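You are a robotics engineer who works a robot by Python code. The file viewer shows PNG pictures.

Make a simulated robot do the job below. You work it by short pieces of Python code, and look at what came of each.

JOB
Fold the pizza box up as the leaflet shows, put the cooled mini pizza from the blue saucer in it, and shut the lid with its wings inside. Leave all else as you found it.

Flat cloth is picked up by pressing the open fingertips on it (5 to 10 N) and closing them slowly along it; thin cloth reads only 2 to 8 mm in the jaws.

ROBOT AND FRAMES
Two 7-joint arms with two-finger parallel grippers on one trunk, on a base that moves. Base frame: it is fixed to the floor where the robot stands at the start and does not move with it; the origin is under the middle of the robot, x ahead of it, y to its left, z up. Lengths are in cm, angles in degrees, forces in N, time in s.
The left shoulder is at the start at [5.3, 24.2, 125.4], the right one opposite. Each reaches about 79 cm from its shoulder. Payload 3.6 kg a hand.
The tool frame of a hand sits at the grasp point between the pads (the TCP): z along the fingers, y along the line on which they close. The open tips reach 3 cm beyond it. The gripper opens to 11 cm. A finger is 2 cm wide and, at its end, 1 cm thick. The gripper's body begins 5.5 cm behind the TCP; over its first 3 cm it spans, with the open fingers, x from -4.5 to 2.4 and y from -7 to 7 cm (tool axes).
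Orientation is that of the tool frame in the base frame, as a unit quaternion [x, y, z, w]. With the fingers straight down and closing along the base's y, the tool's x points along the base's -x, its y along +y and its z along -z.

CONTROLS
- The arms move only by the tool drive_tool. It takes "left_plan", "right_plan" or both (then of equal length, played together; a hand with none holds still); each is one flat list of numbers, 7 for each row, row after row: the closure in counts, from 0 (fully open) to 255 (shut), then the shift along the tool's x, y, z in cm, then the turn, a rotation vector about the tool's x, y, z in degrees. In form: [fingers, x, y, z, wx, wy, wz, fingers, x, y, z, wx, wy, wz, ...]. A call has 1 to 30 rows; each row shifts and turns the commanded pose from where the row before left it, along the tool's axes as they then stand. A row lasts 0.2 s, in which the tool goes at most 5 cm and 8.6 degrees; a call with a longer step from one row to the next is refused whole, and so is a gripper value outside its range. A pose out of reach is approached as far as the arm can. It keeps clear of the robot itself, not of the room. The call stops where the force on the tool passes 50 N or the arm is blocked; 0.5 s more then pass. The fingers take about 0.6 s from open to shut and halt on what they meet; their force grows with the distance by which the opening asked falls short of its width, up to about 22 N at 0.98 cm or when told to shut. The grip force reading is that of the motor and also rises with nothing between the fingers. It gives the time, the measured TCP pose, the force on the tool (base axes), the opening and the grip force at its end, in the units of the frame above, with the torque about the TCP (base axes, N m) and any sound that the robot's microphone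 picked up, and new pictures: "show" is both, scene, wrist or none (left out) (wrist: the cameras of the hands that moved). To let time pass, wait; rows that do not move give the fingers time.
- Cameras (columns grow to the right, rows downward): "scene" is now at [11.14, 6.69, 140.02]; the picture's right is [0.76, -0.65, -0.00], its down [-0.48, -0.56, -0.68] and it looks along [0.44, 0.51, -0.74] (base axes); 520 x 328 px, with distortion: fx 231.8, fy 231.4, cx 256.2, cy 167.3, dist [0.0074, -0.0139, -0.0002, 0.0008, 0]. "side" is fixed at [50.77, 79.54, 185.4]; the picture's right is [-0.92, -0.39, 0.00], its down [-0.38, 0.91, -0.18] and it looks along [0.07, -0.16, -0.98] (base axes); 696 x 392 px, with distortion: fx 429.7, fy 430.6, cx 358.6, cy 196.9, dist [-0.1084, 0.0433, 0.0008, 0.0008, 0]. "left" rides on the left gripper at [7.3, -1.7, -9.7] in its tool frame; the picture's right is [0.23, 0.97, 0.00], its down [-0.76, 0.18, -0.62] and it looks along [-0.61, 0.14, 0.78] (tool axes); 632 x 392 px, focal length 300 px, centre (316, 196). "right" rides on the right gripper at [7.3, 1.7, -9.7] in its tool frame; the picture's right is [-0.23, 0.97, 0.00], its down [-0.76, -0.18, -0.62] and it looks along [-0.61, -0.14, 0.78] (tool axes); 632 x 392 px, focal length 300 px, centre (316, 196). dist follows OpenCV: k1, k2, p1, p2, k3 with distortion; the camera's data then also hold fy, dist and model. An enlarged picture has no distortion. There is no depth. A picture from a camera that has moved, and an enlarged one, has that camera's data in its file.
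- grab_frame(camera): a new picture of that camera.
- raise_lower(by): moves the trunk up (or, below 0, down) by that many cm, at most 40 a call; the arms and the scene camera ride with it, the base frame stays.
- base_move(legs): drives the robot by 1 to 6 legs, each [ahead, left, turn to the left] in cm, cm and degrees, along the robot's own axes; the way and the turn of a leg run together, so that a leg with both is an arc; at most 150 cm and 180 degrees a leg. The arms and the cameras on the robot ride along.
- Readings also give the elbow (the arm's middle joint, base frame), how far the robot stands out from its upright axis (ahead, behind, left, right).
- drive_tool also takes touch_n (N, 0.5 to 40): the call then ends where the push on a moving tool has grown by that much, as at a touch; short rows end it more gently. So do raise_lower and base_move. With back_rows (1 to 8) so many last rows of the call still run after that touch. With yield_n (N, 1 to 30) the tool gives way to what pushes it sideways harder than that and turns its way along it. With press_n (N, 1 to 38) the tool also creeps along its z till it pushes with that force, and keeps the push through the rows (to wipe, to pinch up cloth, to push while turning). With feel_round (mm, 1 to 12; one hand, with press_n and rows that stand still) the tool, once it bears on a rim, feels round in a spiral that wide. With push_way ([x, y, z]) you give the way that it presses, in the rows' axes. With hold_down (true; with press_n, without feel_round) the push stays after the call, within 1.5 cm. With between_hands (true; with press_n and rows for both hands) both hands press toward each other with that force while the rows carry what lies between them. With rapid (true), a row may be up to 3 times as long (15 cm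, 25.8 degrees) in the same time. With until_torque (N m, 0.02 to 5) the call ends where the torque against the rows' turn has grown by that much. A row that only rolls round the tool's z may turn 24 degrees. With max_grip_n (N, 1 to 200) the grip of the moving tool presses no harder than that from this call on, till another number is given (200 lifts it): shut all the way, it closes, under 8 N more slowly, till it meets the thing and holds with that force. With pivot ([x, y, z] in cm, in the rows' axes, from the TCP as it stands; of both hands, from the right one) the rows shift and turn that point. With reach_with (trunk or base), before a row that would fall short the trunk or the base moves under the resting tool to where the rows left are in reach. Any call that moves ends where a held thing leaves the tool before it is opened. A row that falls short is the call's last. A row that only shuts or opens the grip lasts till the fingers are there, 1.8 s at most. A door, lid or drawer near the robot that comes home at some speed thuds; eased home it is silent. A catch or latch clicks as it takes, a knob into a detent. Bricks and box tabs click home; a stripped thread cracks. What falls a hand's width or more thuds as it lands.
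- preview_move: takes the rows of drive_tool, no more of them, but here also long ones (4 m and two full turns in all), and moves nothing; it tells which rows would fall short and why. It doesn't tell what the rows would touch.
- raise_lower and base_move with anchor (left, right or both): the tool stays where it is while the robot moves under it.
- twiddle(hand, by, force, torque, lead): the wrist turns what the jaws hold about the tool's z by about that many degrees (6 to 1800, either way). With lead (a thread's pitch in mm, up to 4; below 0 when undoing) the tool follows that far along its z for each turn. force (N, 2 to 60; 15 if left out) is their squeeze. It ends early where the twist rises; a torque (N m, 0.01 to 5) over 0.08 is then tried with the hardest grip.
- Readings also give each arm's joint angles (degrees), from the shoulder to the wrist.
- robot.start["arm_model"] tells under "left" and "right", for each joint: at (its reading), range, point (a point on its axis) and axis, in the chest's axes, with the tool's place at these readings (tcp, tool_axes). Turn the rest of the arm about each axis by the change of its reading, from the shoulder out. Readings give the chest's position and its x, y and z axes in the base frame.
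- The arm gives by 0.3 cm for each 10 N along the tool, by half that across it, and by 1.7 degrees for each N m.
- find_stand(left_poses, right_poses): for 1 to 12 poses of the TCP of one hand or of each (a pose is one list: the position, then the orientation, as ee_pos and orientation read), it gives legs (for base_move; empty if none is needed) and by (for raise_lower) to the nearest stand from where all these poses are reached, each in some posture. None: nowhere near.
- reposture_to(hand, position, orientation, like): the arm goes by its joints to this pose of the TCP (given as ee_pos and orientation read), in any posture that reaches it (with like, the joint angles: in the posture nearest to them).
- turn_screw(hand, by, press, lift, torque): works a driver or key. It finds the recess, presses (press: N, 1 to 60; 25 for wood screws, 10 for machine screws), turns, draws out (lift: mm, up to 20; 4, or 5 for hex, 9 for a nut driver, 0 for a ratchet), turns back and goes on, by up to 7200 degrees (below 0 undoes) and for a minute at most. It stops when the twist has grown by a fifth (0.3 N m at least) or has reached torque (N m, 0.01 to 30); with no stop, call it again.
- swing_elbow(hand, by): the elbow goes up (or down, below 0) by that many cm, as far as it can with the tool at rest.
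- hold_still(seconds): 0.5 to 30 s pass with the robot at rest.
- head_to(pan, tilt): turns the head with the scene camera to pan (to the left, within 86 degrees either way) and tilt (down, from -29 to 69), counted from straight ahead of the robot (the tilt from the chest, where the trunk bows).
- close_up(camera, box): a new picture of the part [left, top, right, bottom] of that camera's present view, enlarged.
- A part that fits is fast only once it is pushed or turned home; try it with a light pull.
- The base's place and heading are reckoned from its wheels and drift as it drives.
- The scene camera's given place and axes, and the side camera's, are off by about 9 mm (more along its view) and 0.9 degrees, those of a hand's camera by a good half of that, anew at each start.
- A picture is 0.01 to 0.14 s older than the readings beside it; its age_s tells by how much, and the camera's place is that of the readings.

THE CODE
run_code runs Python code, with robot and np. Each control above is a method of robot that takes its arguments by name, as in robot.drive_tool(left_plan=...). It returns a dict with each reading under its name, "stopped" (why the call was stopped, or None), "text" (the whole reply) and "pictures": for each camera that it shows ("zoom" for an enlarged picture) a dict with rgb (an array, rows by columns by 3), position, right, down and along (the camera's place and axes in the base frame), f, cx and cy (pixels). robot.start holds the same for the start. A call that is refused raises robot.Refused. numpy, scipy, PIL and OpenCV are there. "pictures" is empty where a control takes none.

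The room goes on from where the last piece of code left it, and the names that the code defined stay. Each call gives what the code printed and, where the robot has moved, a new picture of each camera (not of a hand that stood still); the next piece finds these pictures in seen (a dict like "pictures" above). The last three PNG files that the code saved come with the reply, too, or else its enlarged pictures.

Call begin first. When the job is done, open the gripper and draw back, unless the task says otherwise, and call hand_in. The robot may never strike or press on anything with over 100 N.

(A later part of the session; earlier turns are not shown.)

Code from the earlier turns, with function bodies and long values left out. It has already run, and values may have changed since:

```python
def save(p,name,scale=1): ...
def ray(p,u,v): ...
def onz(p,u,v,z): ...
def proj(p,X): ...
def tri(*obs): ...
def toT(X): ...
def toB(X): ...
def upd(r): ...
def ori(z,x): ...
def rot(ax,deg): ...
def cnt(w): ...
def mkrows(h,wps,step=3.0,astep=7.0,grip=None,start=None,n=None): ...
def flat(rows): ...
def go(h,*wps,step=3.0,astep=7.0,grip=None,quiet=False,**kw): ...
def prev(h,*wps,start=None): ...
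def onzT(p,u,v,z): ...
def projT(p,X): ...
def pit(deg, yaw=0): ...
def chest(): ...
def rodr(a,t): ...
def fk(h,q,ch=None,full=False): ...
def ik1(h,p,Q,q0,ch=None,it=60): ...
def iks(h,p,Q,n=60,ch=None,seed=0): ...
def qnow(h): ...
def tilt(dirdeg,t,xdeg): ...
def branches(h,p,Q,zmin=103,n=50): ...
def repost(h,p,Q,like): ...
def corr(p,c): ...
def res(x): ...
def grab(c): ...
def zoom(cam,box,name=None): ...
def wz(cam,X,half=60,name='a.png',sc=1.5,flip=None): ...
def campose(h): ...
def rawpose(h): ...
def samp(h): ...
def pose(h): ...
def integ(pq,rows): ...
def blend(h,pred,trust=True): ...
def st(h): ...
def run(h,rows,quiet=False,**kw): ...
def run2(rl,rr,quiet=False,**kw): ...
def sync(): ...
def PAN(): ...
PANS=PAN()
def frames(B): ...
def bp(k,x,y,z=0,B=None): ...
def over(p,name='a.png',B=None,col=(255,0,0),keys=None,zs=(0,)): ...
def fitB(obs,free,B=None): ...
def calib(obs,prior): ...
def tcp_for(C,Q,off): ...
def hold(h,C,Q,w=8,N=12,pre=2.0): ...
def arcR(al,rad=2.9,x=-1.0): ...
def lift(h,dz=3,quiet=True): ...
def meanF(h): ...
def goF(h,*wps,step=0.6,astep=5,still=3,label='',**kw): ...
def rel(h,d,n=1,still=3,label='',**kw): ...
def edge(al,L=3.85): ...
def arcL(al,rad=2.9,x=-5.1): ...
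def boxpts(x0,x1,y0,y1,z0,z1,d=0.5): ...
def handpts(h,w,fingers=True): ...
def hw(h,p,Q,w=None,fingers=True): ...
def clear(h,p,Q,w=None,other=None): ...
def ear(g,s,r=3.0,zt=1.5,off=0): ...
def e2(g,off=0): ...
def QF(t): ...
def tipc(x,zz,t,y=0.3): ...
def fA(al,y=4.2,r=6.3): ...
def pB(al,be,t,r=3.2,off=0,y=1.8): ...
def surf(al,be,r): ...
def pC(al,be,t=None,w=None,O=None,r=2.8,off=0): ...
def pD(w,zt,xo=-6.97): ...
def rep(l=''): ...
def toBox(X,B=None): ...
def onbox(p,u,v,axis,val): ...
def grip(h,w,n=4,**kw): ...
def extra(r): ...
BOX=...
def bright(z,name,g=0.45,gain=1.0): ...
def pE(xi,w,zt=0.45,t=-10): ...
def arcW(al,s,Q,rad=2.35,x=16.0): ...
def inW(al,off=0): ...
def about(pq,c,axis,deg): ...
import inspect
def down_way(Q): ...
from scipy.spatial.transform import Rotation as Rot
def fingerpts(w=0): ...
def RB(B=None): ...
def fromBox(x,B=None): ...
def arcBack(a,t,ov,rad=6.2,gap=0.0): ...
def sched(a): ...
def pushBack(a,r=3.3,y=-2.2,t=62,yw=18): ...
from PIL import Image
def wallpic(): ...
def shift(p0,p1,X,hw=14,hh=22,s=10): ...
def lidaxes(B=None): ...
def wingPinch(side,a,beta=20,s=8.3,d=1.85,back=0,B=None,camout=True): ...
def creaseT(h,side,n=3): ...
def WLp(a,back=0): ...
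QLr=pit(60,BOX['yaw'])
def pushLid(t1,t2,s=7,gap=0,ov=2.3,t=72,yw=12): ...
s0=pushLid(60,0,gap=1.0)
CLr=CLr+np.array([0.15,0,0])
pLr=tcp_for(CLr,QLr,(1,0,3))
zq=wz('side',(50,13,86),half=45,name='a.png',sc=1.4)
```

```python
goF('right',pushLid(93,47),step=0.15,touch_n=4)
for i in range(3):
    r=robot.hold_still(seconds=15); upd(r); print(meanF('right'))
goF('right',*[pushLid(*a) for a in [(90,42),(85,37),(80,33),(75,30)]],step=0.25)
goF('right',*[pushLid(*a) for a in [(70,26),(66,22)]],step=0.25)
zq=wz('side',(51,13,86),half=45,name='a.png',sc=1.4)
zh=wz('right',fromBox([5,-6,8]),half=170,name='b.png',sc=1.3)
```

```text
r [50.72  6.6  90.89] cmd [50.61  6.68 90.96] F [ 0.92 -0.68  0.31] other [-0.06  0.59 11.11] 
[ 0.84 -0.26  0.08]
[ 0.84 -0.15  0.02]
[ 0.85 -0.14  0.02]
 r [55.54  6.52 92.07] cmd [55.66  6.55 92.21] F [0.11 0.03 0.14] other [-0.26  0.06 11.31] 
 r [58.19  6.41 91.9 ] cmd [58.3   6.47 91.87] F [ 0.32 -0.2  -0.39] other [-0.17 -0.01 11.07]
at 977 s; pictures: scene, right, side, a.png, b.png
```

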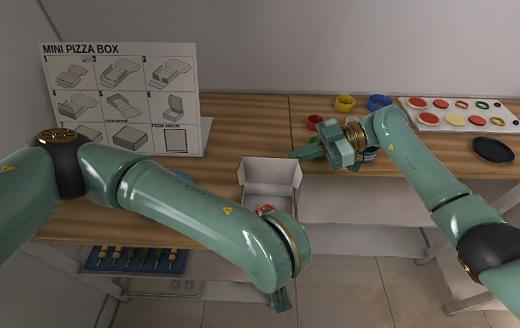

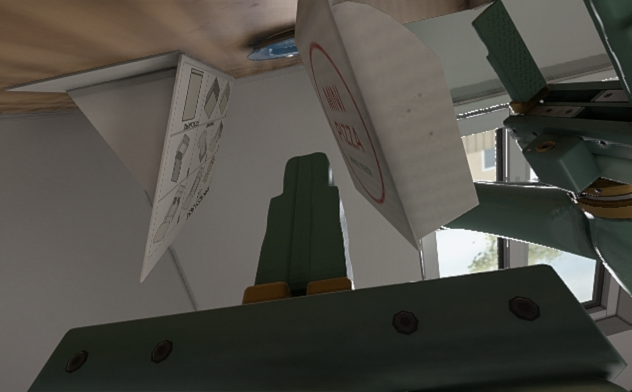

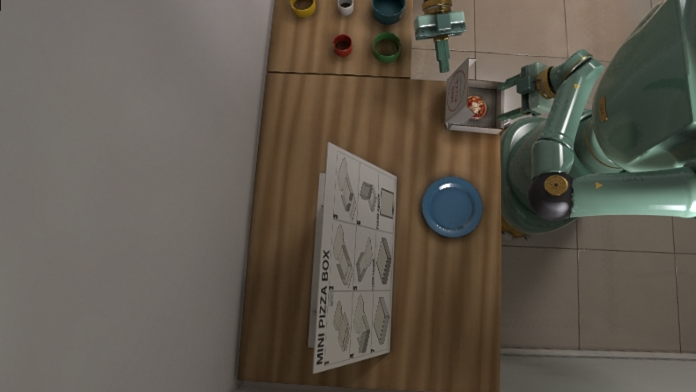

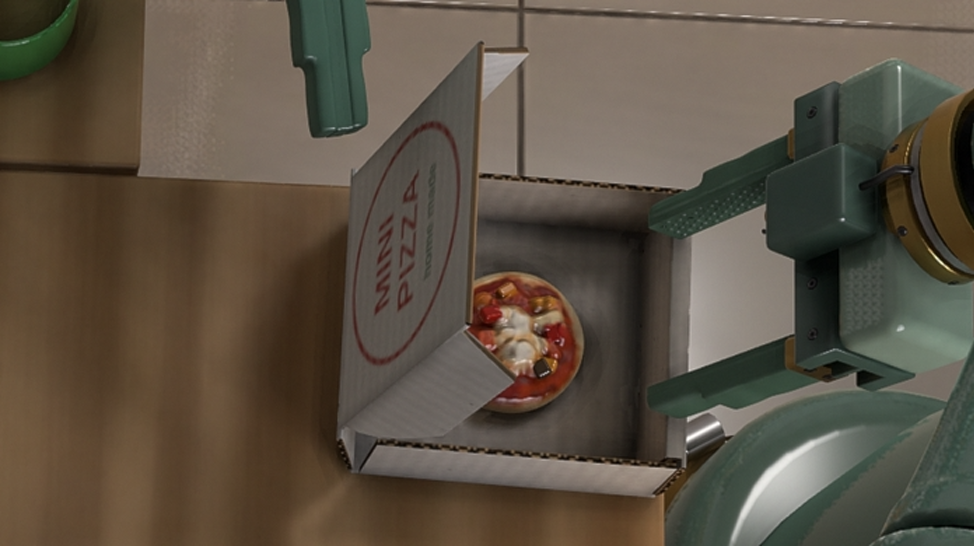

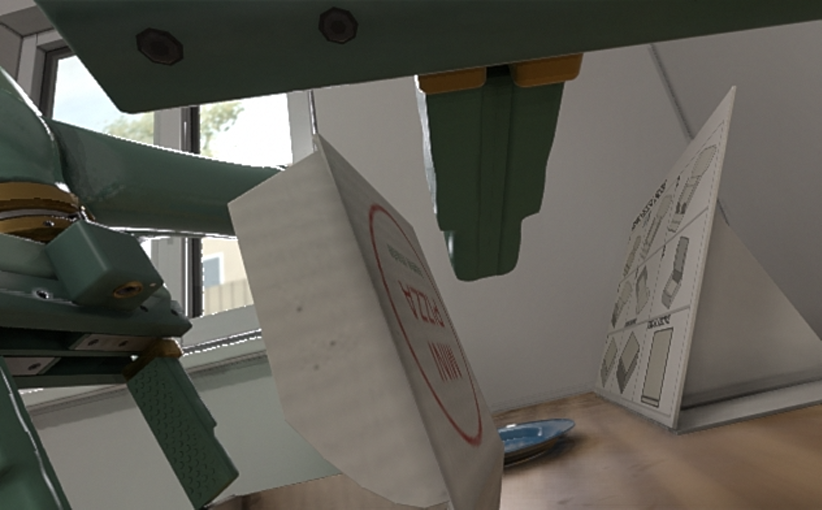

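```python
BOX.update(back=72,lid=37)
obs=[(zq,'sideL',(6.27,10,-0.15),(378,441)),(zq,'lid',(22.8,5.75,-0.15),(470,324)),(zq,'lid',(22.8,-5.75,-0.15),(481,42)),(zq,'base',(6.6,6.15,-0.15),(356,472)),(zq,'sideL',(-6.43,10,-0.15),(681,463)),(zq,'wingR',(20.95,-8.75,-0.15),(528,50)),(zq,'wingL',(20.95,8.75,-0.15),(514,378)),(zq,'back',(10.6,6.1,-0.15),(339,440)),(zq,'back',(10.6,-6.1,-0.3),(352,170)),
(zh,'wingR',(20.95,-8.75,-0.3),(229,205)),(zh,'lid',(22.8,-5.75,-0.15),(318,133))]
BOX.update(fitB(obs,['u','v','yaw','back','lid','wingR','wingL']))
TN=58; WN=2.3/np.sin(np.radians(TN))+0.12
def notch(side,t1,t2,yl,s=9.2,d=2.0,B=None,w=None,t=None):
    B=dict(B or BOX,back=t1,lid=t2); o,es,ey,ni=lidaxes(B); sg=1 if side=='L' else -1
    w=WN if w is None else w; t=np.radians(TN if t is None else t)
    z=-sg*np.sin(t)*ey+np.cos(t)*ni; c=sg*np.cos(t)*ey+np.sin(t)*ni
    Q=Rot.from_matrix(np.column_stack([es,np.cross(z,es),z]))
    P=o+es*s+sg*yl*ey+ni*d
    return P-c*w/2-3*z,Q
path=[(BOX['back'],BOX['lid']),(78,43),(84,49),(90,56),(92,62),(92,67)]
for sd,h in (('L','left'),('R','right')):
    W=[notch(sd,*path[0],11)]+[notch(sd,*a,5.7) for a in path]
    print([w[0].round(1) for w in W])
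    o=[notch('R' if sd=='L' else 'L',*a,5.7)+(WN,) for a in [path[0]]+path]
    print([clear(h,*w,WN,other=oo) for w,oo in zip(W,o)])
    p,Q=pose(h)
    if sd=='L': prev(h,(p+[0,0,4],Q),(np.array([41,28,97.]),pit(55,-30)),*W)
    else: prev(h,(p+[0,-6,1],Q),*W)
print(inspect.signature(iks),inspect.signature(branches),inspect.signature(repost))
```

```text
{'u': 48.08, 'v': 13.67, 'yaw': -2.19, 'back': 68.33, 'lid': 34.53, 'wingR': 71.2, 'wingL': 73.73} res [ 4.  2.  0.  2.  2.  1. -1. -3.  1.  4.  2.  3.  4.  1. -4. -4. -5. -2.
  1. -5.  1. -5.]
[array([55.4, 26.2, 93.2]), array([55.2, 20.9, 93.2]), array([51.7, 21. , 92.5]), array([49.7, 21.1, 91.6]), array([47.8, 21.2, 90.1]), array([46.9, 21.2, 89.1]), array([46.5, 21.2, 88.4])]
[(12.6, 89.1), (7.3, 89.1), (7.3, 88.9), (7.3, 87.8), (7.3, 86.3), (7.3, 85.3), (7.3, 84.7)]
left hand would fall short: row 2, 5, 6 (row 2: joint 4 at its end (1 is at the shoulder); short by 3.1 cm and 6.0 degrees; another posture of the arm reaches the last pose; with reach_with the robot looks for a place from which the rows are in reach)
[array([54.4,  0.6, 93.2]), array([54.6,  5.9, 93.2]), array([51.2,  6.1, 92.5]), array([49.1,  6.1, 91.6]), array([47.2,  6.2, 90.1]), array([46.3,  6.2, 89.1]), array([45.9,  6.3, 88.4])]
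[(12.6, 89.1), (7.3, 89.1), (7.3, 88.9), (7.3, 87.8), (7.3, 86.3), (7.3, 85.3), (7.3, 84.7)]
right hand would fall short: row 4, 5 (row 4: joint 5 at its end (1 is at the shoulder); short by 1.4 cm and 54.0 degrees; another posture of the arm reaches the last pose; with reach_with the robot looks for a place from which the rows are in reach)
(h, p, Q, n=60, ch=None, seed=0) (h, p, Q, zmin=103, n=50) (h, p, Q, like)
at 977 s; pictures: scene, side
```

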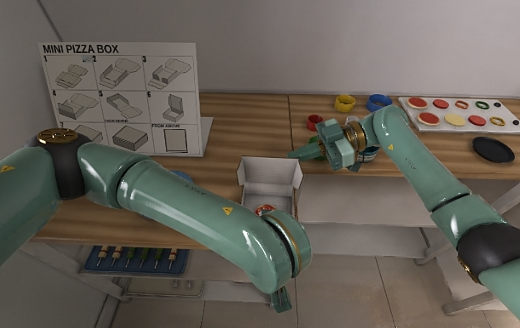

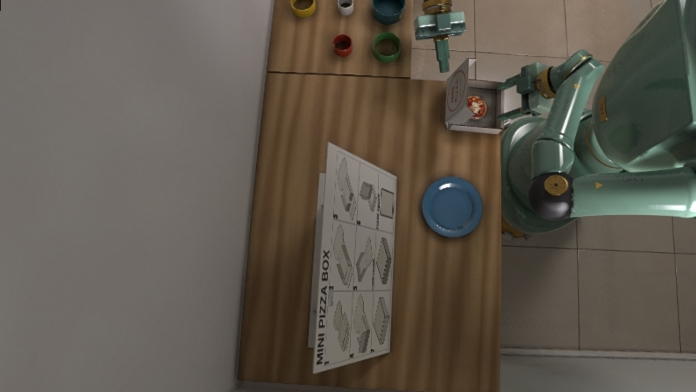

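```python
FLIP=Rot.from_euler('z',180,degrees=True)
_n=notch
def notch2(side,t1,t2,yl,**k):
    p,Q=_n(side,t1,t2,yl,**k); return p,Q*FLIP
for sd,h in (('L','left'),('R','right')):
    W=[notch2(sd,*path[0],11)]+[notch2(sd,*a,5.7) for a in path]
    o=[notch2('R' if sd=='L' else 'L',*a,5.7)+(WN,) for a in [path[0]]+path]
    print([clear(h,*w,WN,other=oo) for w,oo in zip(W,o)])
    p,Q=pose(h)
    if sd=='L': prev(h,(p+[0,0,4],Q),(np.array([45,27,95.]),pit(55,-40)),*W)
    else: prev(h,(p+[0,-6,1],Q),*W)
r=robot.hold_still(seconds=0.5); upd(r)
print(r['left_joint angles'],r['right_joint angles'])
print({h:[j['range'] for j in robot.start['arm_model'][h]['joints']] if 'joints' in robot.start['arm_model'][h] else list(robot.start['arm_model'][h].keys()) for h in ('left','right')})
for sd,h in (('L','left'),('R','right')):
    for a in (path[0],path[-1]):
        print(h,a); branches(h,*notch2(sd,*a,5.7),zmin=95)
```

```text
[(12.6, 83.8), (7.3, 83.8), (7.3, 84.9), (7.3, 85.5), (7.3, 86.0), (7.3, 85.3), (7.3, 84.7)]
every row is in reach
[(12.6, 83.8), (7.3, 83.8), (7.3, 84.9), (7.3, 85.5), (7.3, 86.0), (7.3, 85.3), (7.3, 84.7)]
right hand would fall short: row 2, 3 (row 2: joint 5 at its end (1 is at the shoulder); short by 1.0 cm and 7.0 degrees; another posture of the arm reaches the last pose; with reach_with the robot looks for a place from which the rows are in reach)
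[82.5, 8.1, -103.6, 118.3, 79.6, -118.1, 151.8] [54.2, 20.7, -34.2, 61.6, 140.6, -102.7, -52.0]
{'left': ['at', 'range', 'point', 'axis', 'slides', 'tcp', 'tool_axes'], 'right': ['at', 'range', 'point', 'axis', 'slides', 'tcp', 'tool_axes']}
left (68.33, 34.53)
left (92, 67)
right (68.33, 34.53)
right (92, 67)
at 978 s; pictures: scene, side
```

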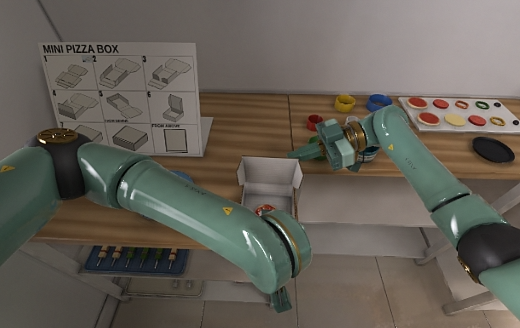

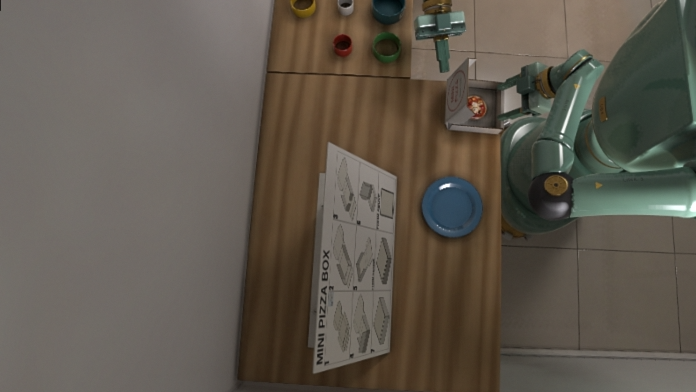

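```python
print(robot.start['arm_model']['right']['range'])
print(robot.start['arm_model']['left']['range'])
for sd,h in (('R','right'),('L','left')):
  for a in (path[0],path[2],path[-1]):
    S=iks(h,*notch2(sd,*a,5.7),n=40)
    print(h,a,len(S))
    out=[]
    for s_ in S:
        q=np.array(s_[0]) if isinstance(s_,(tuple,list)) and len(s_)<7 else np.array(s_)
        out.append((q.round(0).tolist(), [np.round(x,0).tolist() if not hasattr(x,'as_matrix') else '' for x in s_[1:]] if isinstance(s_,(tuple,list)) and len(s_)<7 else ''))
    for o_ in sorted(out,key=lambda x:(x[0][5]>0,x[0][0]))[:10]: print('   ',o_)
```

```text
[[-66.0, 170.0], [-23.0, 147.0], [-147.0, 147.0], [2.0, 144.0], [-164.0, 164.0], [-164.0, 164.0], [-172.0, 172.0]]
[[-66.0, 170.0], [-23.0, 147.0], [-147.0, 147.0], [2.0, 144.0], [-164.0, 164.0], [-164.0, 164.0], [-172.0, 172.0]]
right (68.33, 34.53) 15
Traceback (most recent call last):
  File "code142", line 12, in <module>
    for o_ in sorted(out,key=lambda x:(x[0][5]>0,x[0][0]))[:10]: print('   ',o_)
              ~~~~~~^^^^^^^^^^^^^^^^^^^^^^^^^^^^^^^^^^^^^^
  File "code142", line 12, in <lambda>
    for o_ in sorted(out,key=lambda x:(x[0][5]>0,x[0][0]))[:10]: print('   ',o_)
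                                       ~~~~^^^
TypeError: 'float' object is not subscriptable
at 978 s; pictures: none, as the robot has not moved
```

```python
for sd,h in (('R','right'),('L','left')):
  for a in (path[0],path[2],path[-1]):
    S=iks(h,*notch2(sd,*a,5.7),n=40)
    print(h,a,len(S))
    for s_ in S[:14]: print('   ',[np.round(x,0).tolist() for x in s_])
```

```text
Traceback (most recent call last):
  File "code143", line 4, in <module>
    S=iks(h,*notch2(sd,*a,5.7),n=40)
  File "code12", line 32, in iks
    q,ok=ik1(h,np.array(p,float),Q,rng.uniform(m['rg'][:,0],m['rg'][:,1]),ch)
         ~~~^^^^^^^^^^^^^^^^^^^^^^^^^^^^^^^^^^^^^^^^^^^^^^^^^^^^^^^^^^^^^^^^^
  File "code12", line 20, in ik1
    m=AMn[h]; q=np.array(q0,float); Mt=Q.as_matrix(); ch=ch or chest()
                                                               ~~~~~^^
  File "code12", line 5, in chest
    r=S['r']; C=np.array(r['chest axes']).T
      ~^^^^^
TypeError: list indices must be integers or slices, not str
at 978 s; pictures: none, as the robot has not moved
```

```python
import dis,types
g=globals()
use={}
def gl(code):
    s={i.argval for i in dis.get_instructions(code) if i.opname=='LOAD_GLOBAL'}
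    for c in code.co_consts:
        if isinstance(c,types.CodeType): s|=gl(c)
    return s
for n_,f_ in list(g.items()):
    if isinstance(f_,types.FunctionType) and f_.__code__.co_filename.startswith('code'):
        for nm in gl(f_.__code__):
            if nm in g and not isinstance(g[nm],(types.FunctionType,types.ModuleType,type)): use.setdefault(nm,[]).append(n_)
for k_,v_ in use.items(): print(k_,type(g[k_]).__name__,v_)
for n_ in use['S']:
    ins=list(dis.get_instructions(g[n_].__code__))
    print(n_,[(ins[i+1].argval,ins[i+2].argval) for i,x in enumerate(ins[:-2]) if x.opname=='LOAD_GLOBAL' and x.argval=='S'])
```

```text
CAL dict ['zoom', 'grab']
robot Robot ['zoom', 'run', 'prev', 'grab', 'repost', 'campose', 'run2', 'creaseT']
RT Rotation ['toT', 'toB', 'chest', 'repost', 'campose', 'rawpose']
S list ['upd', 'st', 'chest', 'qnow', 'rawpose', 'blend', 'meanF', 'hw', 'rep', 'f']
CMD dict ['pose', 'st', 'run', 'blend', 'run2', 'sync', 'goF', 'rel', 'f']
GR dict ['mkrows', 'run', 'run2', 'hold', 'rel']
KEYS set ['extra']
AMn dict ['fk', 'ik1', 'iks']
ZC float ['res']
OBS list ['res']
names list ['res']
SAMP dict ['samp']
HZ float ['frames', 'arcR']
PANS dict ['frames', 'over']
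BOX dict ['bp', 'over', 'fitB', 'QF', 'toBox', 'onbox', 'RB', 'fromBox', 'arcBack', 'pushBack', 'lidaxes', 'pushLid', 'notch', '_n']
QR Rotation ['arcR']
QL Rotation ['arcL', 'fA']
QE Rotation ['ear']
YC float ['pC', 'pD', 'pE']
Q2 Rotation ['inW']
FP ndarray ['arcBack', 'pushBack', 'pushLid']
R21 Rotation ['creaseT']
btL int ['WLp']
WN float64 ['notch', '_n']
TN int ['notch', '_n']
FLIP Rotation ['notch2']
upd [('r', None)]
st [('r', None)]
chest [('r', None)]
qnow [('r', None)]
rawpose [('r', None)]
blend [('r', None)]
meanF [('r', None)]
hw [('r', None)]
rep [('r', None), ('r', None), ('r', None)]
f [('r', None)]
at 978 s; pictures: none, as the robot has not moved
```

```python
S={}
r=robot.hold_still(seconds=0.5); upd(r)
st('left'); st('right')
for sd,h in (('R','right'),):
  for a in (path[0],path[2],path[-1]):
    sols=iks(h,*notch2(sd,*a,5.7),n=50)
    print(h,a,len(sols))
    for s_ in sols[:20]: print('   ',[np.round(x,0).tolist() for x in s_])
```

```text
l t=978.3 p=[41.33 13.86 87.23] cmd=[41.16 13.85 86.99] z=[ 0.51 -0.01 -0.86] x=[-0.86  0.02 -0.51] F=[-0.25 -0.65 12.3 ] w=7.01 gf=0.1 
r t=978.3 p=[58.19  6.39 91.89] cmd=[58.3   6.47 91.87] z=[-0.17  0.93 -0.31] x=[ 0.06 -0.31 -0.95] F=[ 0.41 -0.05  0.1 ] w=0.01 gf=17.0 
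right (68.33, 34.53) 21
    [44.0, [75.0, 24.0, -84.0, 46.0, -60.0, 115.0, 22.0]]
    [44.0, [71.0, 23.0, -74.0, 46.0, -70.0, 118.0, 24.0]]
    [44.0, [76.0, 24.0, -87.0, 46.0, -57.0, 114.0, 21.0]]
    [44.0, [79.0, 24.0, -97.0, 46.0, -49.0, 113.0, 18.0]]
    [44.0, [82.0, 23.0, -103.0, 46.0, -43.0, 113.0, 16.0]]
    [41.0, [66.0, 21.0, -59.0, 46.0, -85.0, 123.0, 26.0]]
    [38.0, [64.0, 20.0, -52.0, 46.0, -93.0, 126.0, 26.0]]
    [38.0, [63.0, 19.0, -52.0, 46.0, -93.0, 126.0, 26.0]]
    [38.0, [63.0, 19.0, -51.0, 46.0, -94.0, 126.0, 26.0]]
    [34.0, [61.0, 17.0, -43.0, 46.0, -103.0, 130.0, 25.0]]
    [27.0, [88.0, 21.0, -120.0, 46.0, -136.0, -113.0, -96.0]]
    [25.0, [88.0, 21.0, -122.0, 46.0, -133.0, -113.0, -97.0]]
    [24.0, [58.0, 13.0, -28.0, 46.0, -123.0, 140.0, 21.0]]
    [23.0, [57.0, 12.0, -27.0, 46.0, -125.0, 141.0, 20.0]]
    [22.0, [57.0, 12.0, -25.0, 46.0, -127.0, 142.0, 20.0]]
    [13.0, [56.0, 8.0, -16.0, 46.0, -143.0, 151.0, 14.0]]
    [11.0, [92.0, 18.0, -136.0, 46.0, -17.0, 115.0, 3.0]]
    [9.0, [55.0, 7.0, -13.0, 46.0, -149.0, 155.0, 11.0]]
    [8.0, [93.0, 17.0, -139.0, 46.0, -14.0, 116.0, 1.0]]
    [2.0, [76.0, 24.0, -87.0, 46.0, -162.0, -115.0, -83.0]]
right (84, 49) 23
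    [58.0, [54.0, 35.0, -53.0, 82.0, -87.0, 95.0, 29.0]]
    [57.0, [52.0, 34.0, -49.0, 82.0, -91.0, 98.0, 29.0]]
    [56.0, [51.0, 33.0, -47.0, 82.0, -93.0, 99.0, 29.0]]
    [54.0, [79.0, 41.0, -93.0, 82.0, -50.0, 76.0, 19.0]]
    [47.0, [83.0, 41.0, -100.0, 82.0, -44.0, 74.0, 16.0]]
    [46.0, [84.0, 41.0, -101.0, 82.0, -43.0, 74.0, 16.0]]
    [45.0, [84.0, 41.0, -102.0, 82.0, -43.0, 74.0, 16.0]]
    [22.0, [42.0, 22.0, -26.0, 82.0, 142.0, -119.0, -76.0]]
    [22.0, [42.0, 23.0, -27.0, 82.0, 142.0, -117.0, -77.0]]
    [20.0, [45.0, 26.0, -33.0, 82.0, 144.0, -111.0, -81.0]]
    [17.0, [38.0, 10.0, -10.0, 82.0, -147.0, 141.0, 11.0]]
    [14.0, [38.0, 9.0, -8.0, 82.0, -150.0, 144.0, 9.0]]
    [12.0, [38.0, 8.0, -7.0, 82.0, -152.0, 145.0, 7.0]]
    [11.0, [104.0, 32.0, -136.0, 82.0, -10.0, 71.0, -5.0]]
    [11.0, [104.0, 32.0, -136.0, 82.0, -10.0, 71.0, -5.0]]
    [8.0, [38.0, 7.0, -6.0, 82.0, -156.0, 148.0, 5.0]]
    [6.0, [106.0, 30.0, -141.0, 82.0, -5.0, 72.0, -9.0]]
    [5.0, [38.0, 6.0, -5.0, 82.0, -159.0, 150.0, 3.0]]
    [4.0, [99.0, 35.0, -127.0, 82.0, -160.0, -70.0, -140.0]]
    [2.0, [37.0, 3.0, -0.0, 82.0, 151.0, -162.0, -43.0]]
right (92, 67) 22
    [44.0, [41.0, 40.0, -45.0, 100.0, -99.0, 80.0, 23.0]]
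    [44.0, [44.0, 42.0, -51.0, 100.0, -94.0, 75.0, 23.0]]
    [44.0, [79.0, 49.0, -100.0, 100.0, -52.0, 48.0, 13.0]]
    [44.0, [79.0, 49.0, -99.0, 100.0, -52.0, 48.0, 13.0]]
    [44.0, [38.0, 38.0, -41.0, 100.0, -103.0, 84.0, 22.0]]
    [44.0, [36.0, 35.0, -37.0, 100.0, -107.0, 88.0, 21.0]]
    [44.0, [73.0, 49.0, -91.0, 100.0, -60.0, 52.0, 16.0]]
    [42.0, [83.0, 49.0, -105.0, 100.0, -47.0, 46.0, 10.0]]
    [42.0, [27.0, 19.0, -16.0, 100.0, 121.0, -114.0, -95.0]]
    [42.0, [30.0, 26.0, -23.0, 100.0, 122.0, -103.0, -100.0]]
    [39.0, [26.0, 16.0, -12.0, 100.0, 122.0, -120.0, -93.0]]
    [23.0, [97.0, 44.0, -124.0, 100.0, -23.0, 41.0, -6.0]]
    [19.0, [100.0, 43.0, -128.0, 100.0, -17.0, 40.0, -10.0]]
    [16.0, [102.0, 41.0, -131.0, 100.0, -13.0, 40.0, -14.0]]
    [14.0, [25.0, 11.0, -7.0, 100.0, -150.0, 129.0, -1.0]]
    [10.0, [25.0, 8.0, -5.0, 100.0, -154.0, 132.0, -4.0]]
    [2.0, [25.0, 5.0, -2.0, 100.0, -162.0, 139.0, -9.0]]
    [2.0, [25.0, 5.0, -2.0, 100.0, -162.0, 139.0, -9.0]]
    [2.0, [110.0, 34.0, -145.0, 100.0, 9.0, 42.0, -31.0]]
    [2.0, [25.0, -4.0, 7.0, 100.0, 134.0, -162.0, -68.0]]
at 978 s; pictures: scene, side
```

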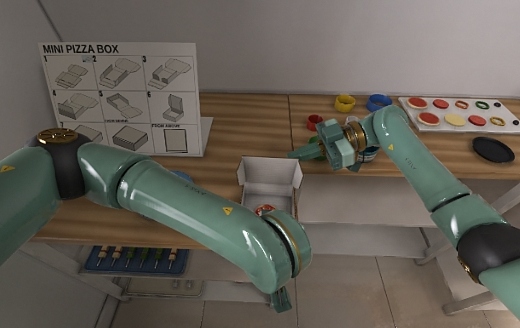

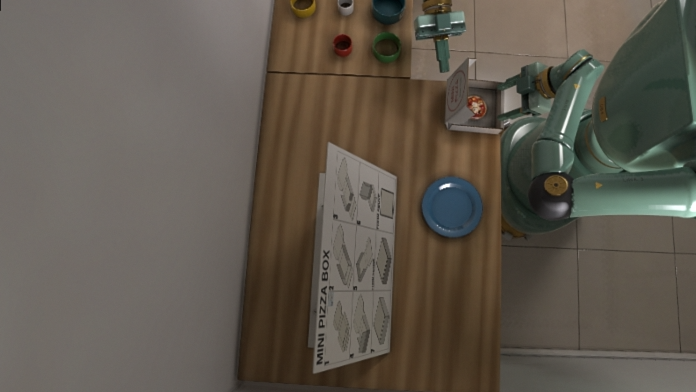

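```python
def notch3(side,t1,t2,yl,s=9.2,d=1.9,B=None,w=None,t=None,pmin=114):
    B=dict(B or BOX,back=t1,lid=t2); o,es,ey,ni=lidaxes(B); sg=1 if side=='L' else -1
    P=o+es*s+sg*yl*ey+ni*d
    ph=t1+t2; pho=max(ph,pmin+(ph-103)*0.35)
    _,es,ey,ni=lidaxes(dict(B,lid=t2+pho-ph))
    w=WN if w is None else w; t=np.radians(TN if t is None else t)
    z=-sg*np.sin(t)*ey+np.cos(t)*ni; c=sg*np.cos(t)*ey+np.sin(t)*ni
    Q=Rot.from_matrix(np.column_stack([-es,np.cross(z,-es),z]))
    return P-c*w/2-3*z,Q
WN=2.7
for pm in (111,114,117):
    W=[notch3('R',*path[0],y,pmin=pm) for y in (11,8)]+[notch3('R',*a,5.7,pmin=pm) for a in path]
    p,Q=pose('right'); print(pm,end=' '); prev('right',(p+[0,-6,1],Q),*W)
W=[notch3('L',*path[0],y) for y in (11,8)]+[notch3('L',*a,5.7) for a in path]
p,Q=pose('left'); prev('left',(p+[0,0,4],Q),(np.array([43,27,94.]),pit(55,-35)),*W)
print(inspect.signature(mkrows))
```

```text
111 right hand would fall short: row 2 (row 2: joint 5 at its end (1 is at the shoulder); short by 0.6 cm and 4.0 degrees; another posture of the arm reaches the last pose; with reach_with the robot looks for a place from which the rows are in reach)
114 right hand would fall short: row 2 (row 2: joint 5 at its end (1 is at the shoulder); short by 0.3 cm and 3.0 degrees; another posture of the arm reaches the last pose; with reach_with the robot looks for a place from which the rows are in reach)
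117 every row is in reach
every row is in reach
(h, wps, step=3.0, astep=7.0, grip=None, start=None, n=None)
at 978 s; pictures: scene, side
```

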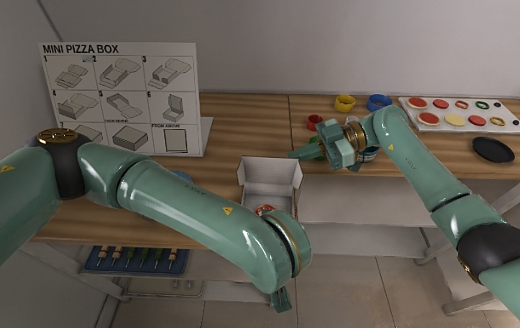

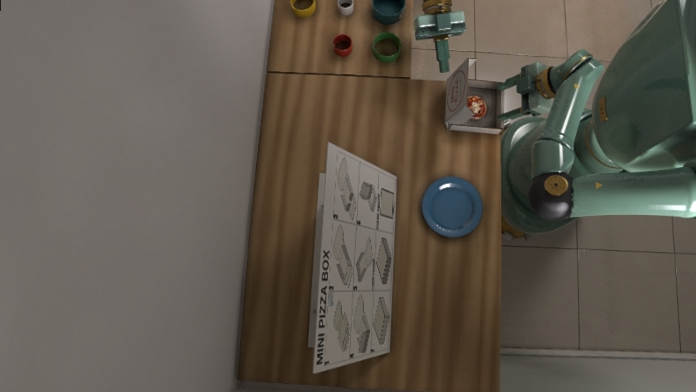

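```python
WN=3.2
def N3(sd,t1,t2,yl,**k): return notch3(sd,t1,t2,yl,pmin=117,**k)
sync()
p,Q=pose('left')
go('left',(p+[0,0,1.0],Q),step=0.3,quiet=True)
go('left',(p+[0,1,4],Q),(np.array([43,28,94.]),pit(55,-35),cnt(WN)),step=1.8,astep=6,quiet=True)
go('left',N3('L',*path[0],12),step=1.5,astep=6,quiet=True)
go('left',N3('L',*path[0],9.3),step=0.8)
p,Q=pose('right')
go('right',(p+[0,-5,1],Q,cnt(WN)),step=1.5,quiet=True)
go('right',N3('R',*path[0],10.5),step=1.2,astep=5,quiet=True)
go('right',N3('R',*path[0],9.3),step=0.8)
sync()
zl=wz('left',bp('lid',16,6),half=170,name='c.png',sc=1.3)
zh=wz('right',bp('lid',16,-6),half=170,name='b.png',sc=1.3)
zr=wz('scene',bp('lid',16,0),half=42,name='a.png',sc=1.4)
```

```text
l t=987.4 p=[55.27 24.49 93.92] cmd=[55.29 24.42 93.93] z=[-0.5  -0.83 -0.24] x=[ 0.45 -0.01 -0.89] F=[-0.46 -0.36 -0.4 ] w=3.2 gf=0.0 
r t=991.7 p=[54.45  2.46 93.82] cmd=[54.46  2.43 93.9 ] z=[-0.44  0.86 -0.24] x=[ 0.45 -0.02 -0.89] F=[-0.02  0.22  0.4 ] w=3.2 gf=0.2
at 992 s; pictures: scene, right, left, side, c.png, b.png, a.png
```

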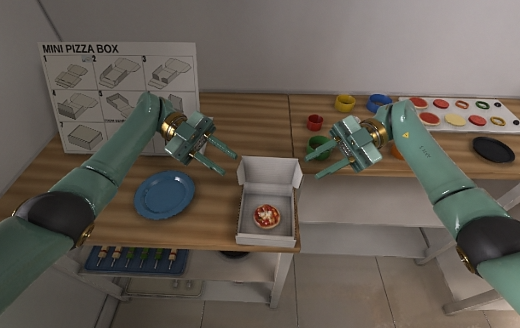

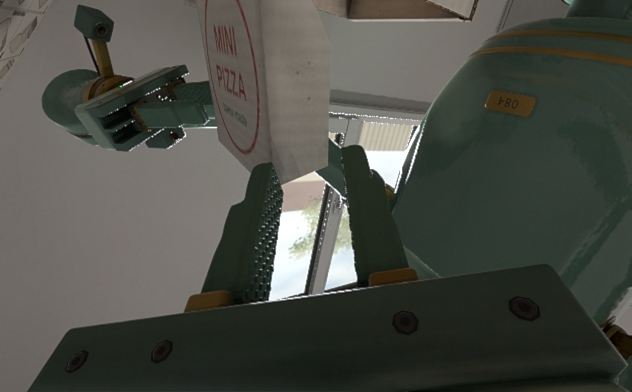

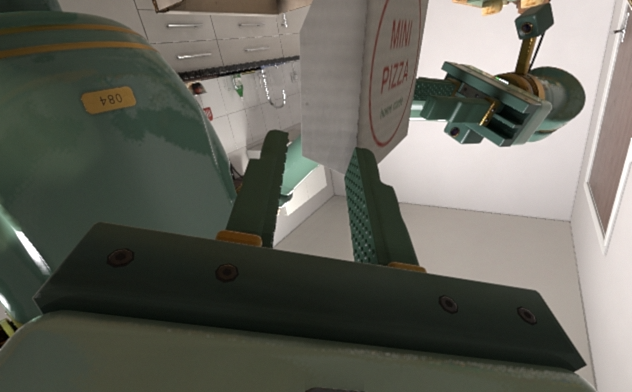

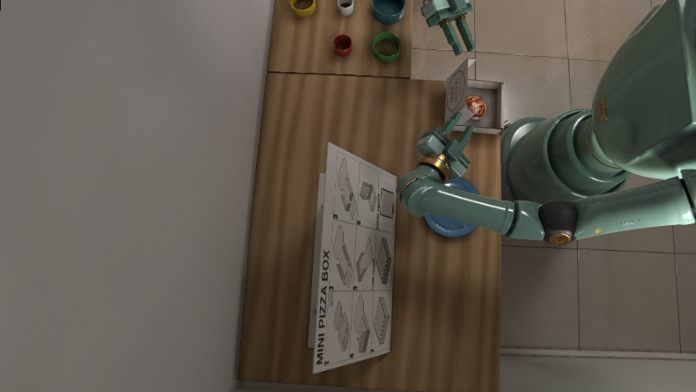

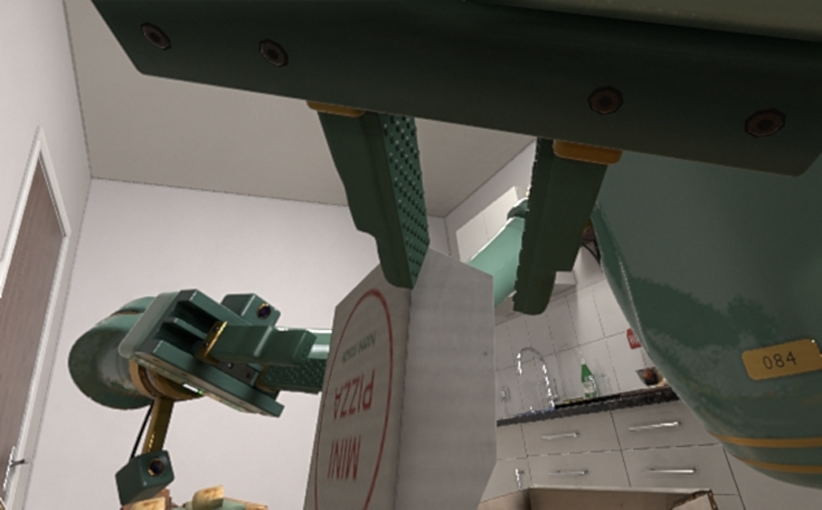

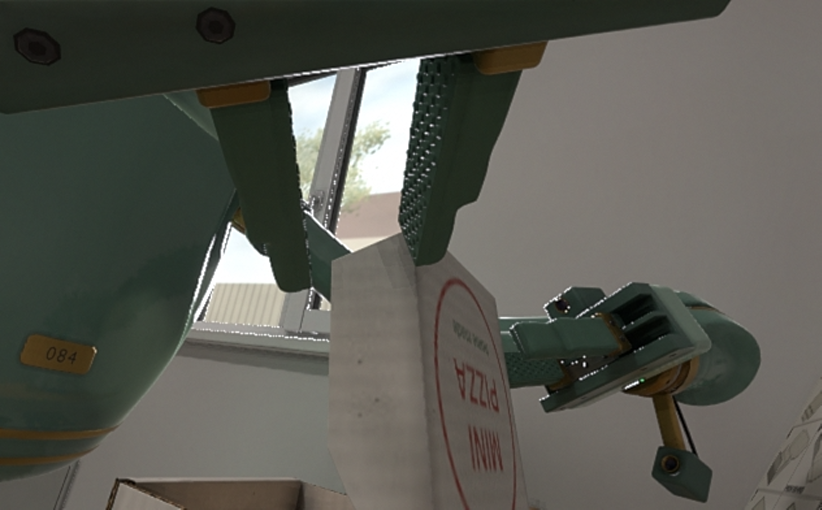

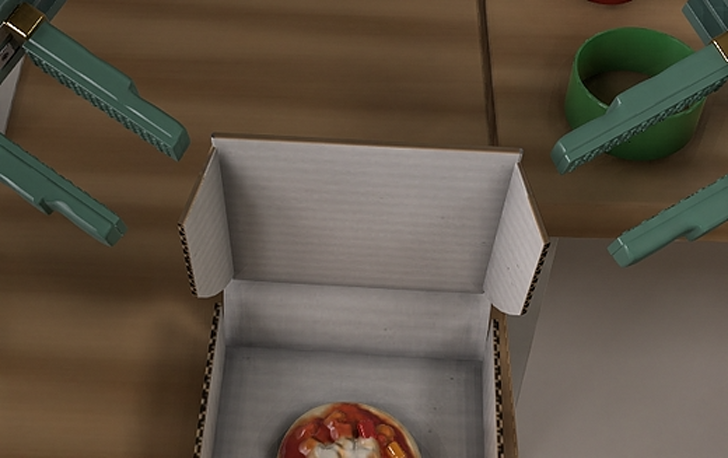

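```python
obs=[(zr,'lid',(22.8,5.75,-0.15),(213,135)),(zr,'lid',(22.8,-5.75,-0.15),(521,150)),(zr,'wingL',(20.95,8.75,-0.15),(180,224)),(zr,'wingR',(20.95,-8.75,-0.15),(548,243)),(zr,'wingL',(14.6,8.75,-0.15),(195,293)),(zr,'wingR',(14.6,-8.75,-0.15),(523,313)),(zr,'sideL',(6.27,10,-0.15),(219,304)),(zr,'sideR',(6.27,-10,-0.15),(496,320)),(zr,'base',(6.6,6.15),(226,345)),
(zl,'wingL',(20.95,8.75,-0.3),(494,276)),(zl,'wingL',(14.6,8.75,-0.3),(495,460)),(zl,'lid',(22.8,-5.75,-0.3),(335,304)),
(zh,'wingR',(20.95,-8.75,-0.3),(332,261)),(zh,'wingR',(14.6,-8.75,-0.3),(330,443)),(zh,'lid',(22.8,5.75,-0.3),(495,297)),
(zq,'sideL',(6.27,10,-0.15),(378,441)),(zq,'sideL',(-6.43,10,-0.15),(681,463)),(zq,'back',(10.6,6.1,-0.15),(339,440)),(zq,'lid',(22.8,5.75,-0.15),(470,324))]
BOX.update(fitB(obs,['u','v','yaw','back','lid','wingR','wingL']))
from PIL import ImageDraw
def drawF(pic,name,B=None,keys=('lid','wingL','wingR','sideL','sideR','back'),sc=2):
    im=Image.fromarray(np.asarray(pic['rgb']).astype(np.uint8)); im=im.resize((im.width*sc,im.height*sc),Image.LANCZOS); d=ImageDraw.Draw(im)
    for k in keys:
        for zz in (0,):
            Pp=[np.ravel(projT(pic,bp(k,x,y,zz,B)))[:2]*sc+(sc-1)/2 for x,y in PANS[k][3]]
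            d.line([tuple(q) for q in Pp+Pp[:1]],fill=(255,0,0))
    for h in ('left','right'):
        p,Q=rawpose(h)[:2]; w=S['r'][h+'_width']
        for s_ in (-1,1):
            c=[(-1,s_*w/2,3),(1,s_*w/2,3),(1,s_*(w/2+1),3),(-1,s_*(w/2+1),3)]
            Pp=[np.ravel(projT(pic,p+Q.apply(x)))[:2]*sc+(sc-1)/2 for x in c]
            d.line([tuple(q) for q in Pp+Pp[:1]],fill=(255,255,0))
    im.save(name)
drawF(zr,'a.png'); drawF(zl,'c.png',sc=1); drawF(zh,'b.png',sc=1)
```

```text
{'u': 48.2, 'v': 13.69, 'yaw': -1.67, 'back': 70.18, 'lid': 32.3, 'wingR': 72.29, 'wingL': 70.04} res [ 3. -1.  4. -1.  1.  0. -0.  1. -0.  0. -1. -2. -2. -1.  4. -2. -2.  0.
  3. -1.  1. -2. -2.  0. -1. -2. -1.  3. -1. -0.  2.  3. -0.  3. -2. -2.
 -0.  3.]
at 992 s; pictures: a.png, c.png, b.png
```

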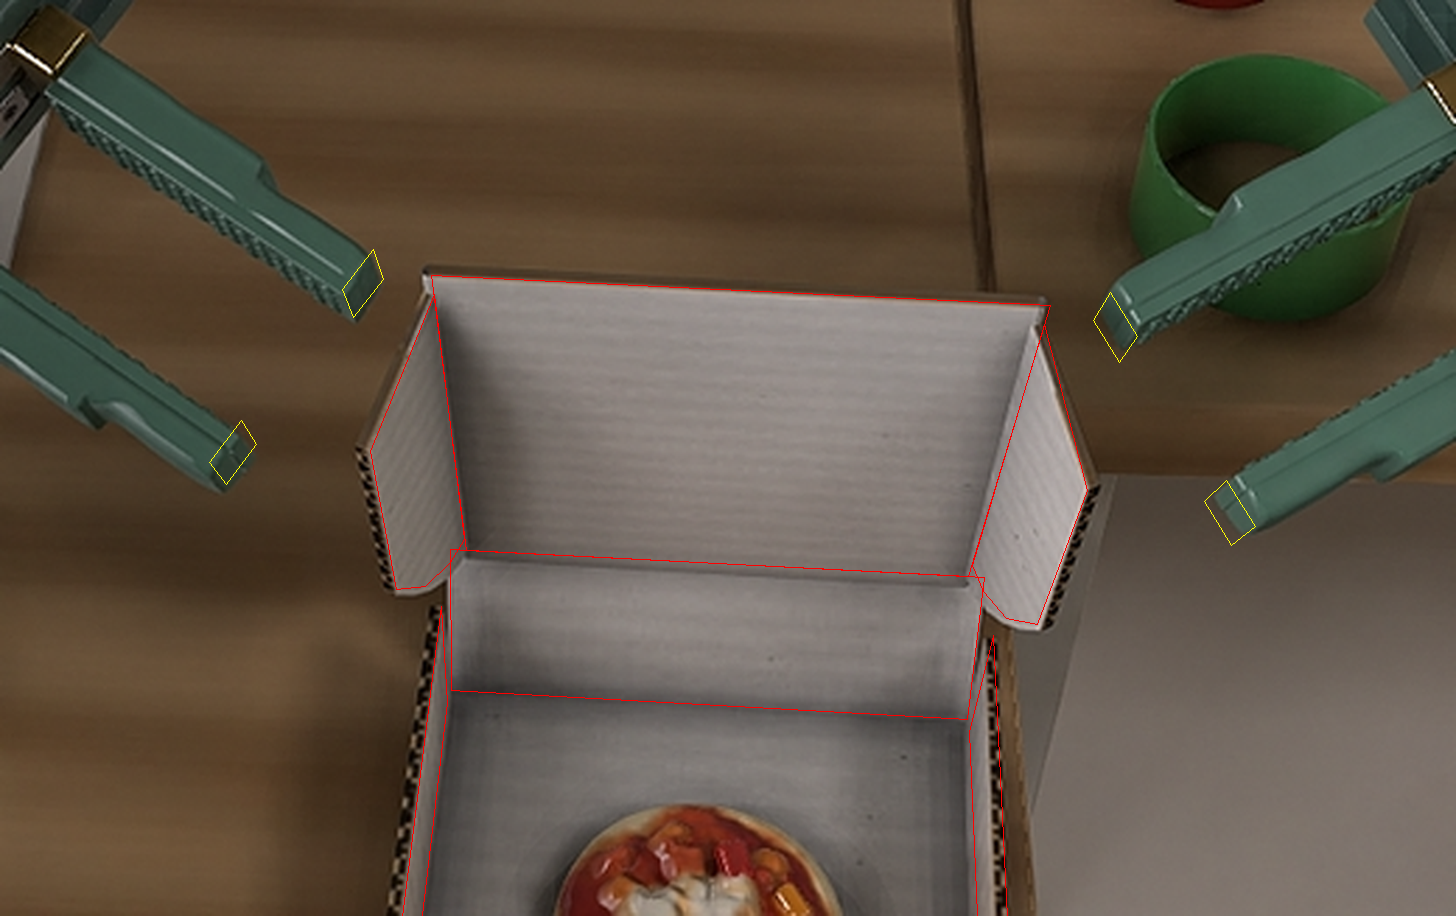

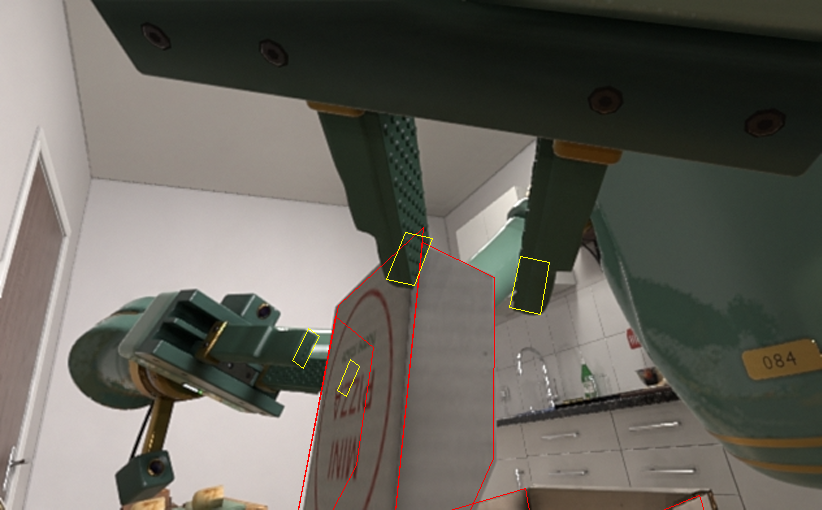

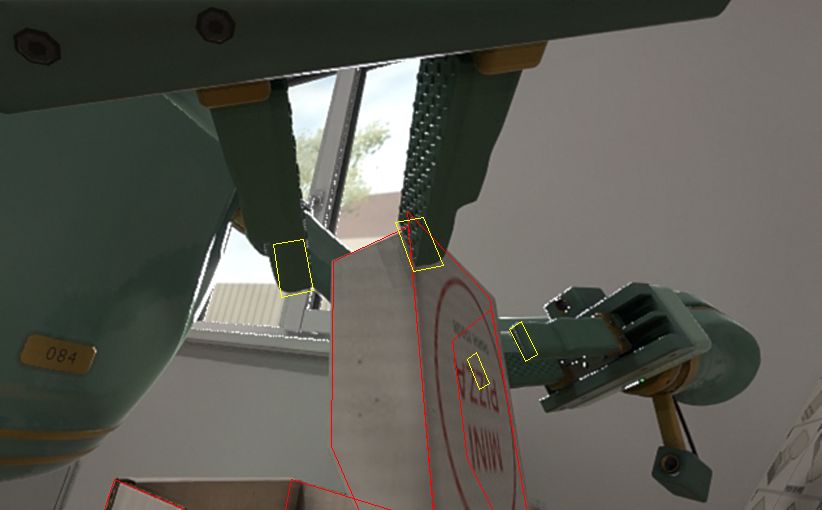

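```python
def rowsTo(h,poses,g):
    p,Q=pose(h); rows=[]
    for p2,Q2_ in poses:
        rows.append([g,*Q.inv().apply(np.array(p2)-p),*np.degrees((Q.inv()*Q2_).as_rotvec())]); p,Q=np.array(p2),Q2_
    return rows
OFF={'L':np.zeros(3),'R':np.array([0,0.12,0])}
def both(params,still=2,**kw):
    PL=[];PR=[]
    for t1,t2,yl,yr in params:
        a=N3('L',t1,t2,yl);b=N3('R',t1,t2,yr)
        PL.append((a[0]+OFF['L'],a[1]));PR.append((b[0]+OFF['R'],b[1]))
    PL+=[PL[-1]]*still;PR+=[PR[-1]]*still
    r=run2(rowsTo('left',PL,cnt(WN)),rowsTo('right',PR,cnt(WN)),quiet=True,**kw)
    extra(r)
    print(params[-1],r['stopped'],'FL',meanF('left'),'FR',meanF('right'))
    return r
a0=(BOX['back'],BOX['lid'])
r=both([(*a0,y,y) for y in (9.0,8.5,8.0,7.6,7.3)])
zr=wz('scene',bp('lid',16,0),half=42,name='b.png',sc=1.4)
r=both([(*a0,y,y) for y in (7.05,6.8,6.55,6.3,6.1,5.9,5.75)])
zr=wz('scene',bp('lid',16,0),half=42,name='a.png',sc=1.4)
drawF(zr,'a.png',B=dict(BOX,wingL=95,wingR=95))
```

```text
(70.18, 32.3, 7.3, 7.3) None FL [0.19 0.02 0.05] FR [-0.14  0.3  -0.08]
(70.18, 32.3, 5.75, 5.75) None FL [-0.05  2.72  0.37] FR [-0.05 -2.67 -0.63]
at 995 s; pictures: scene, right, left, side, b.png, a.png
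```

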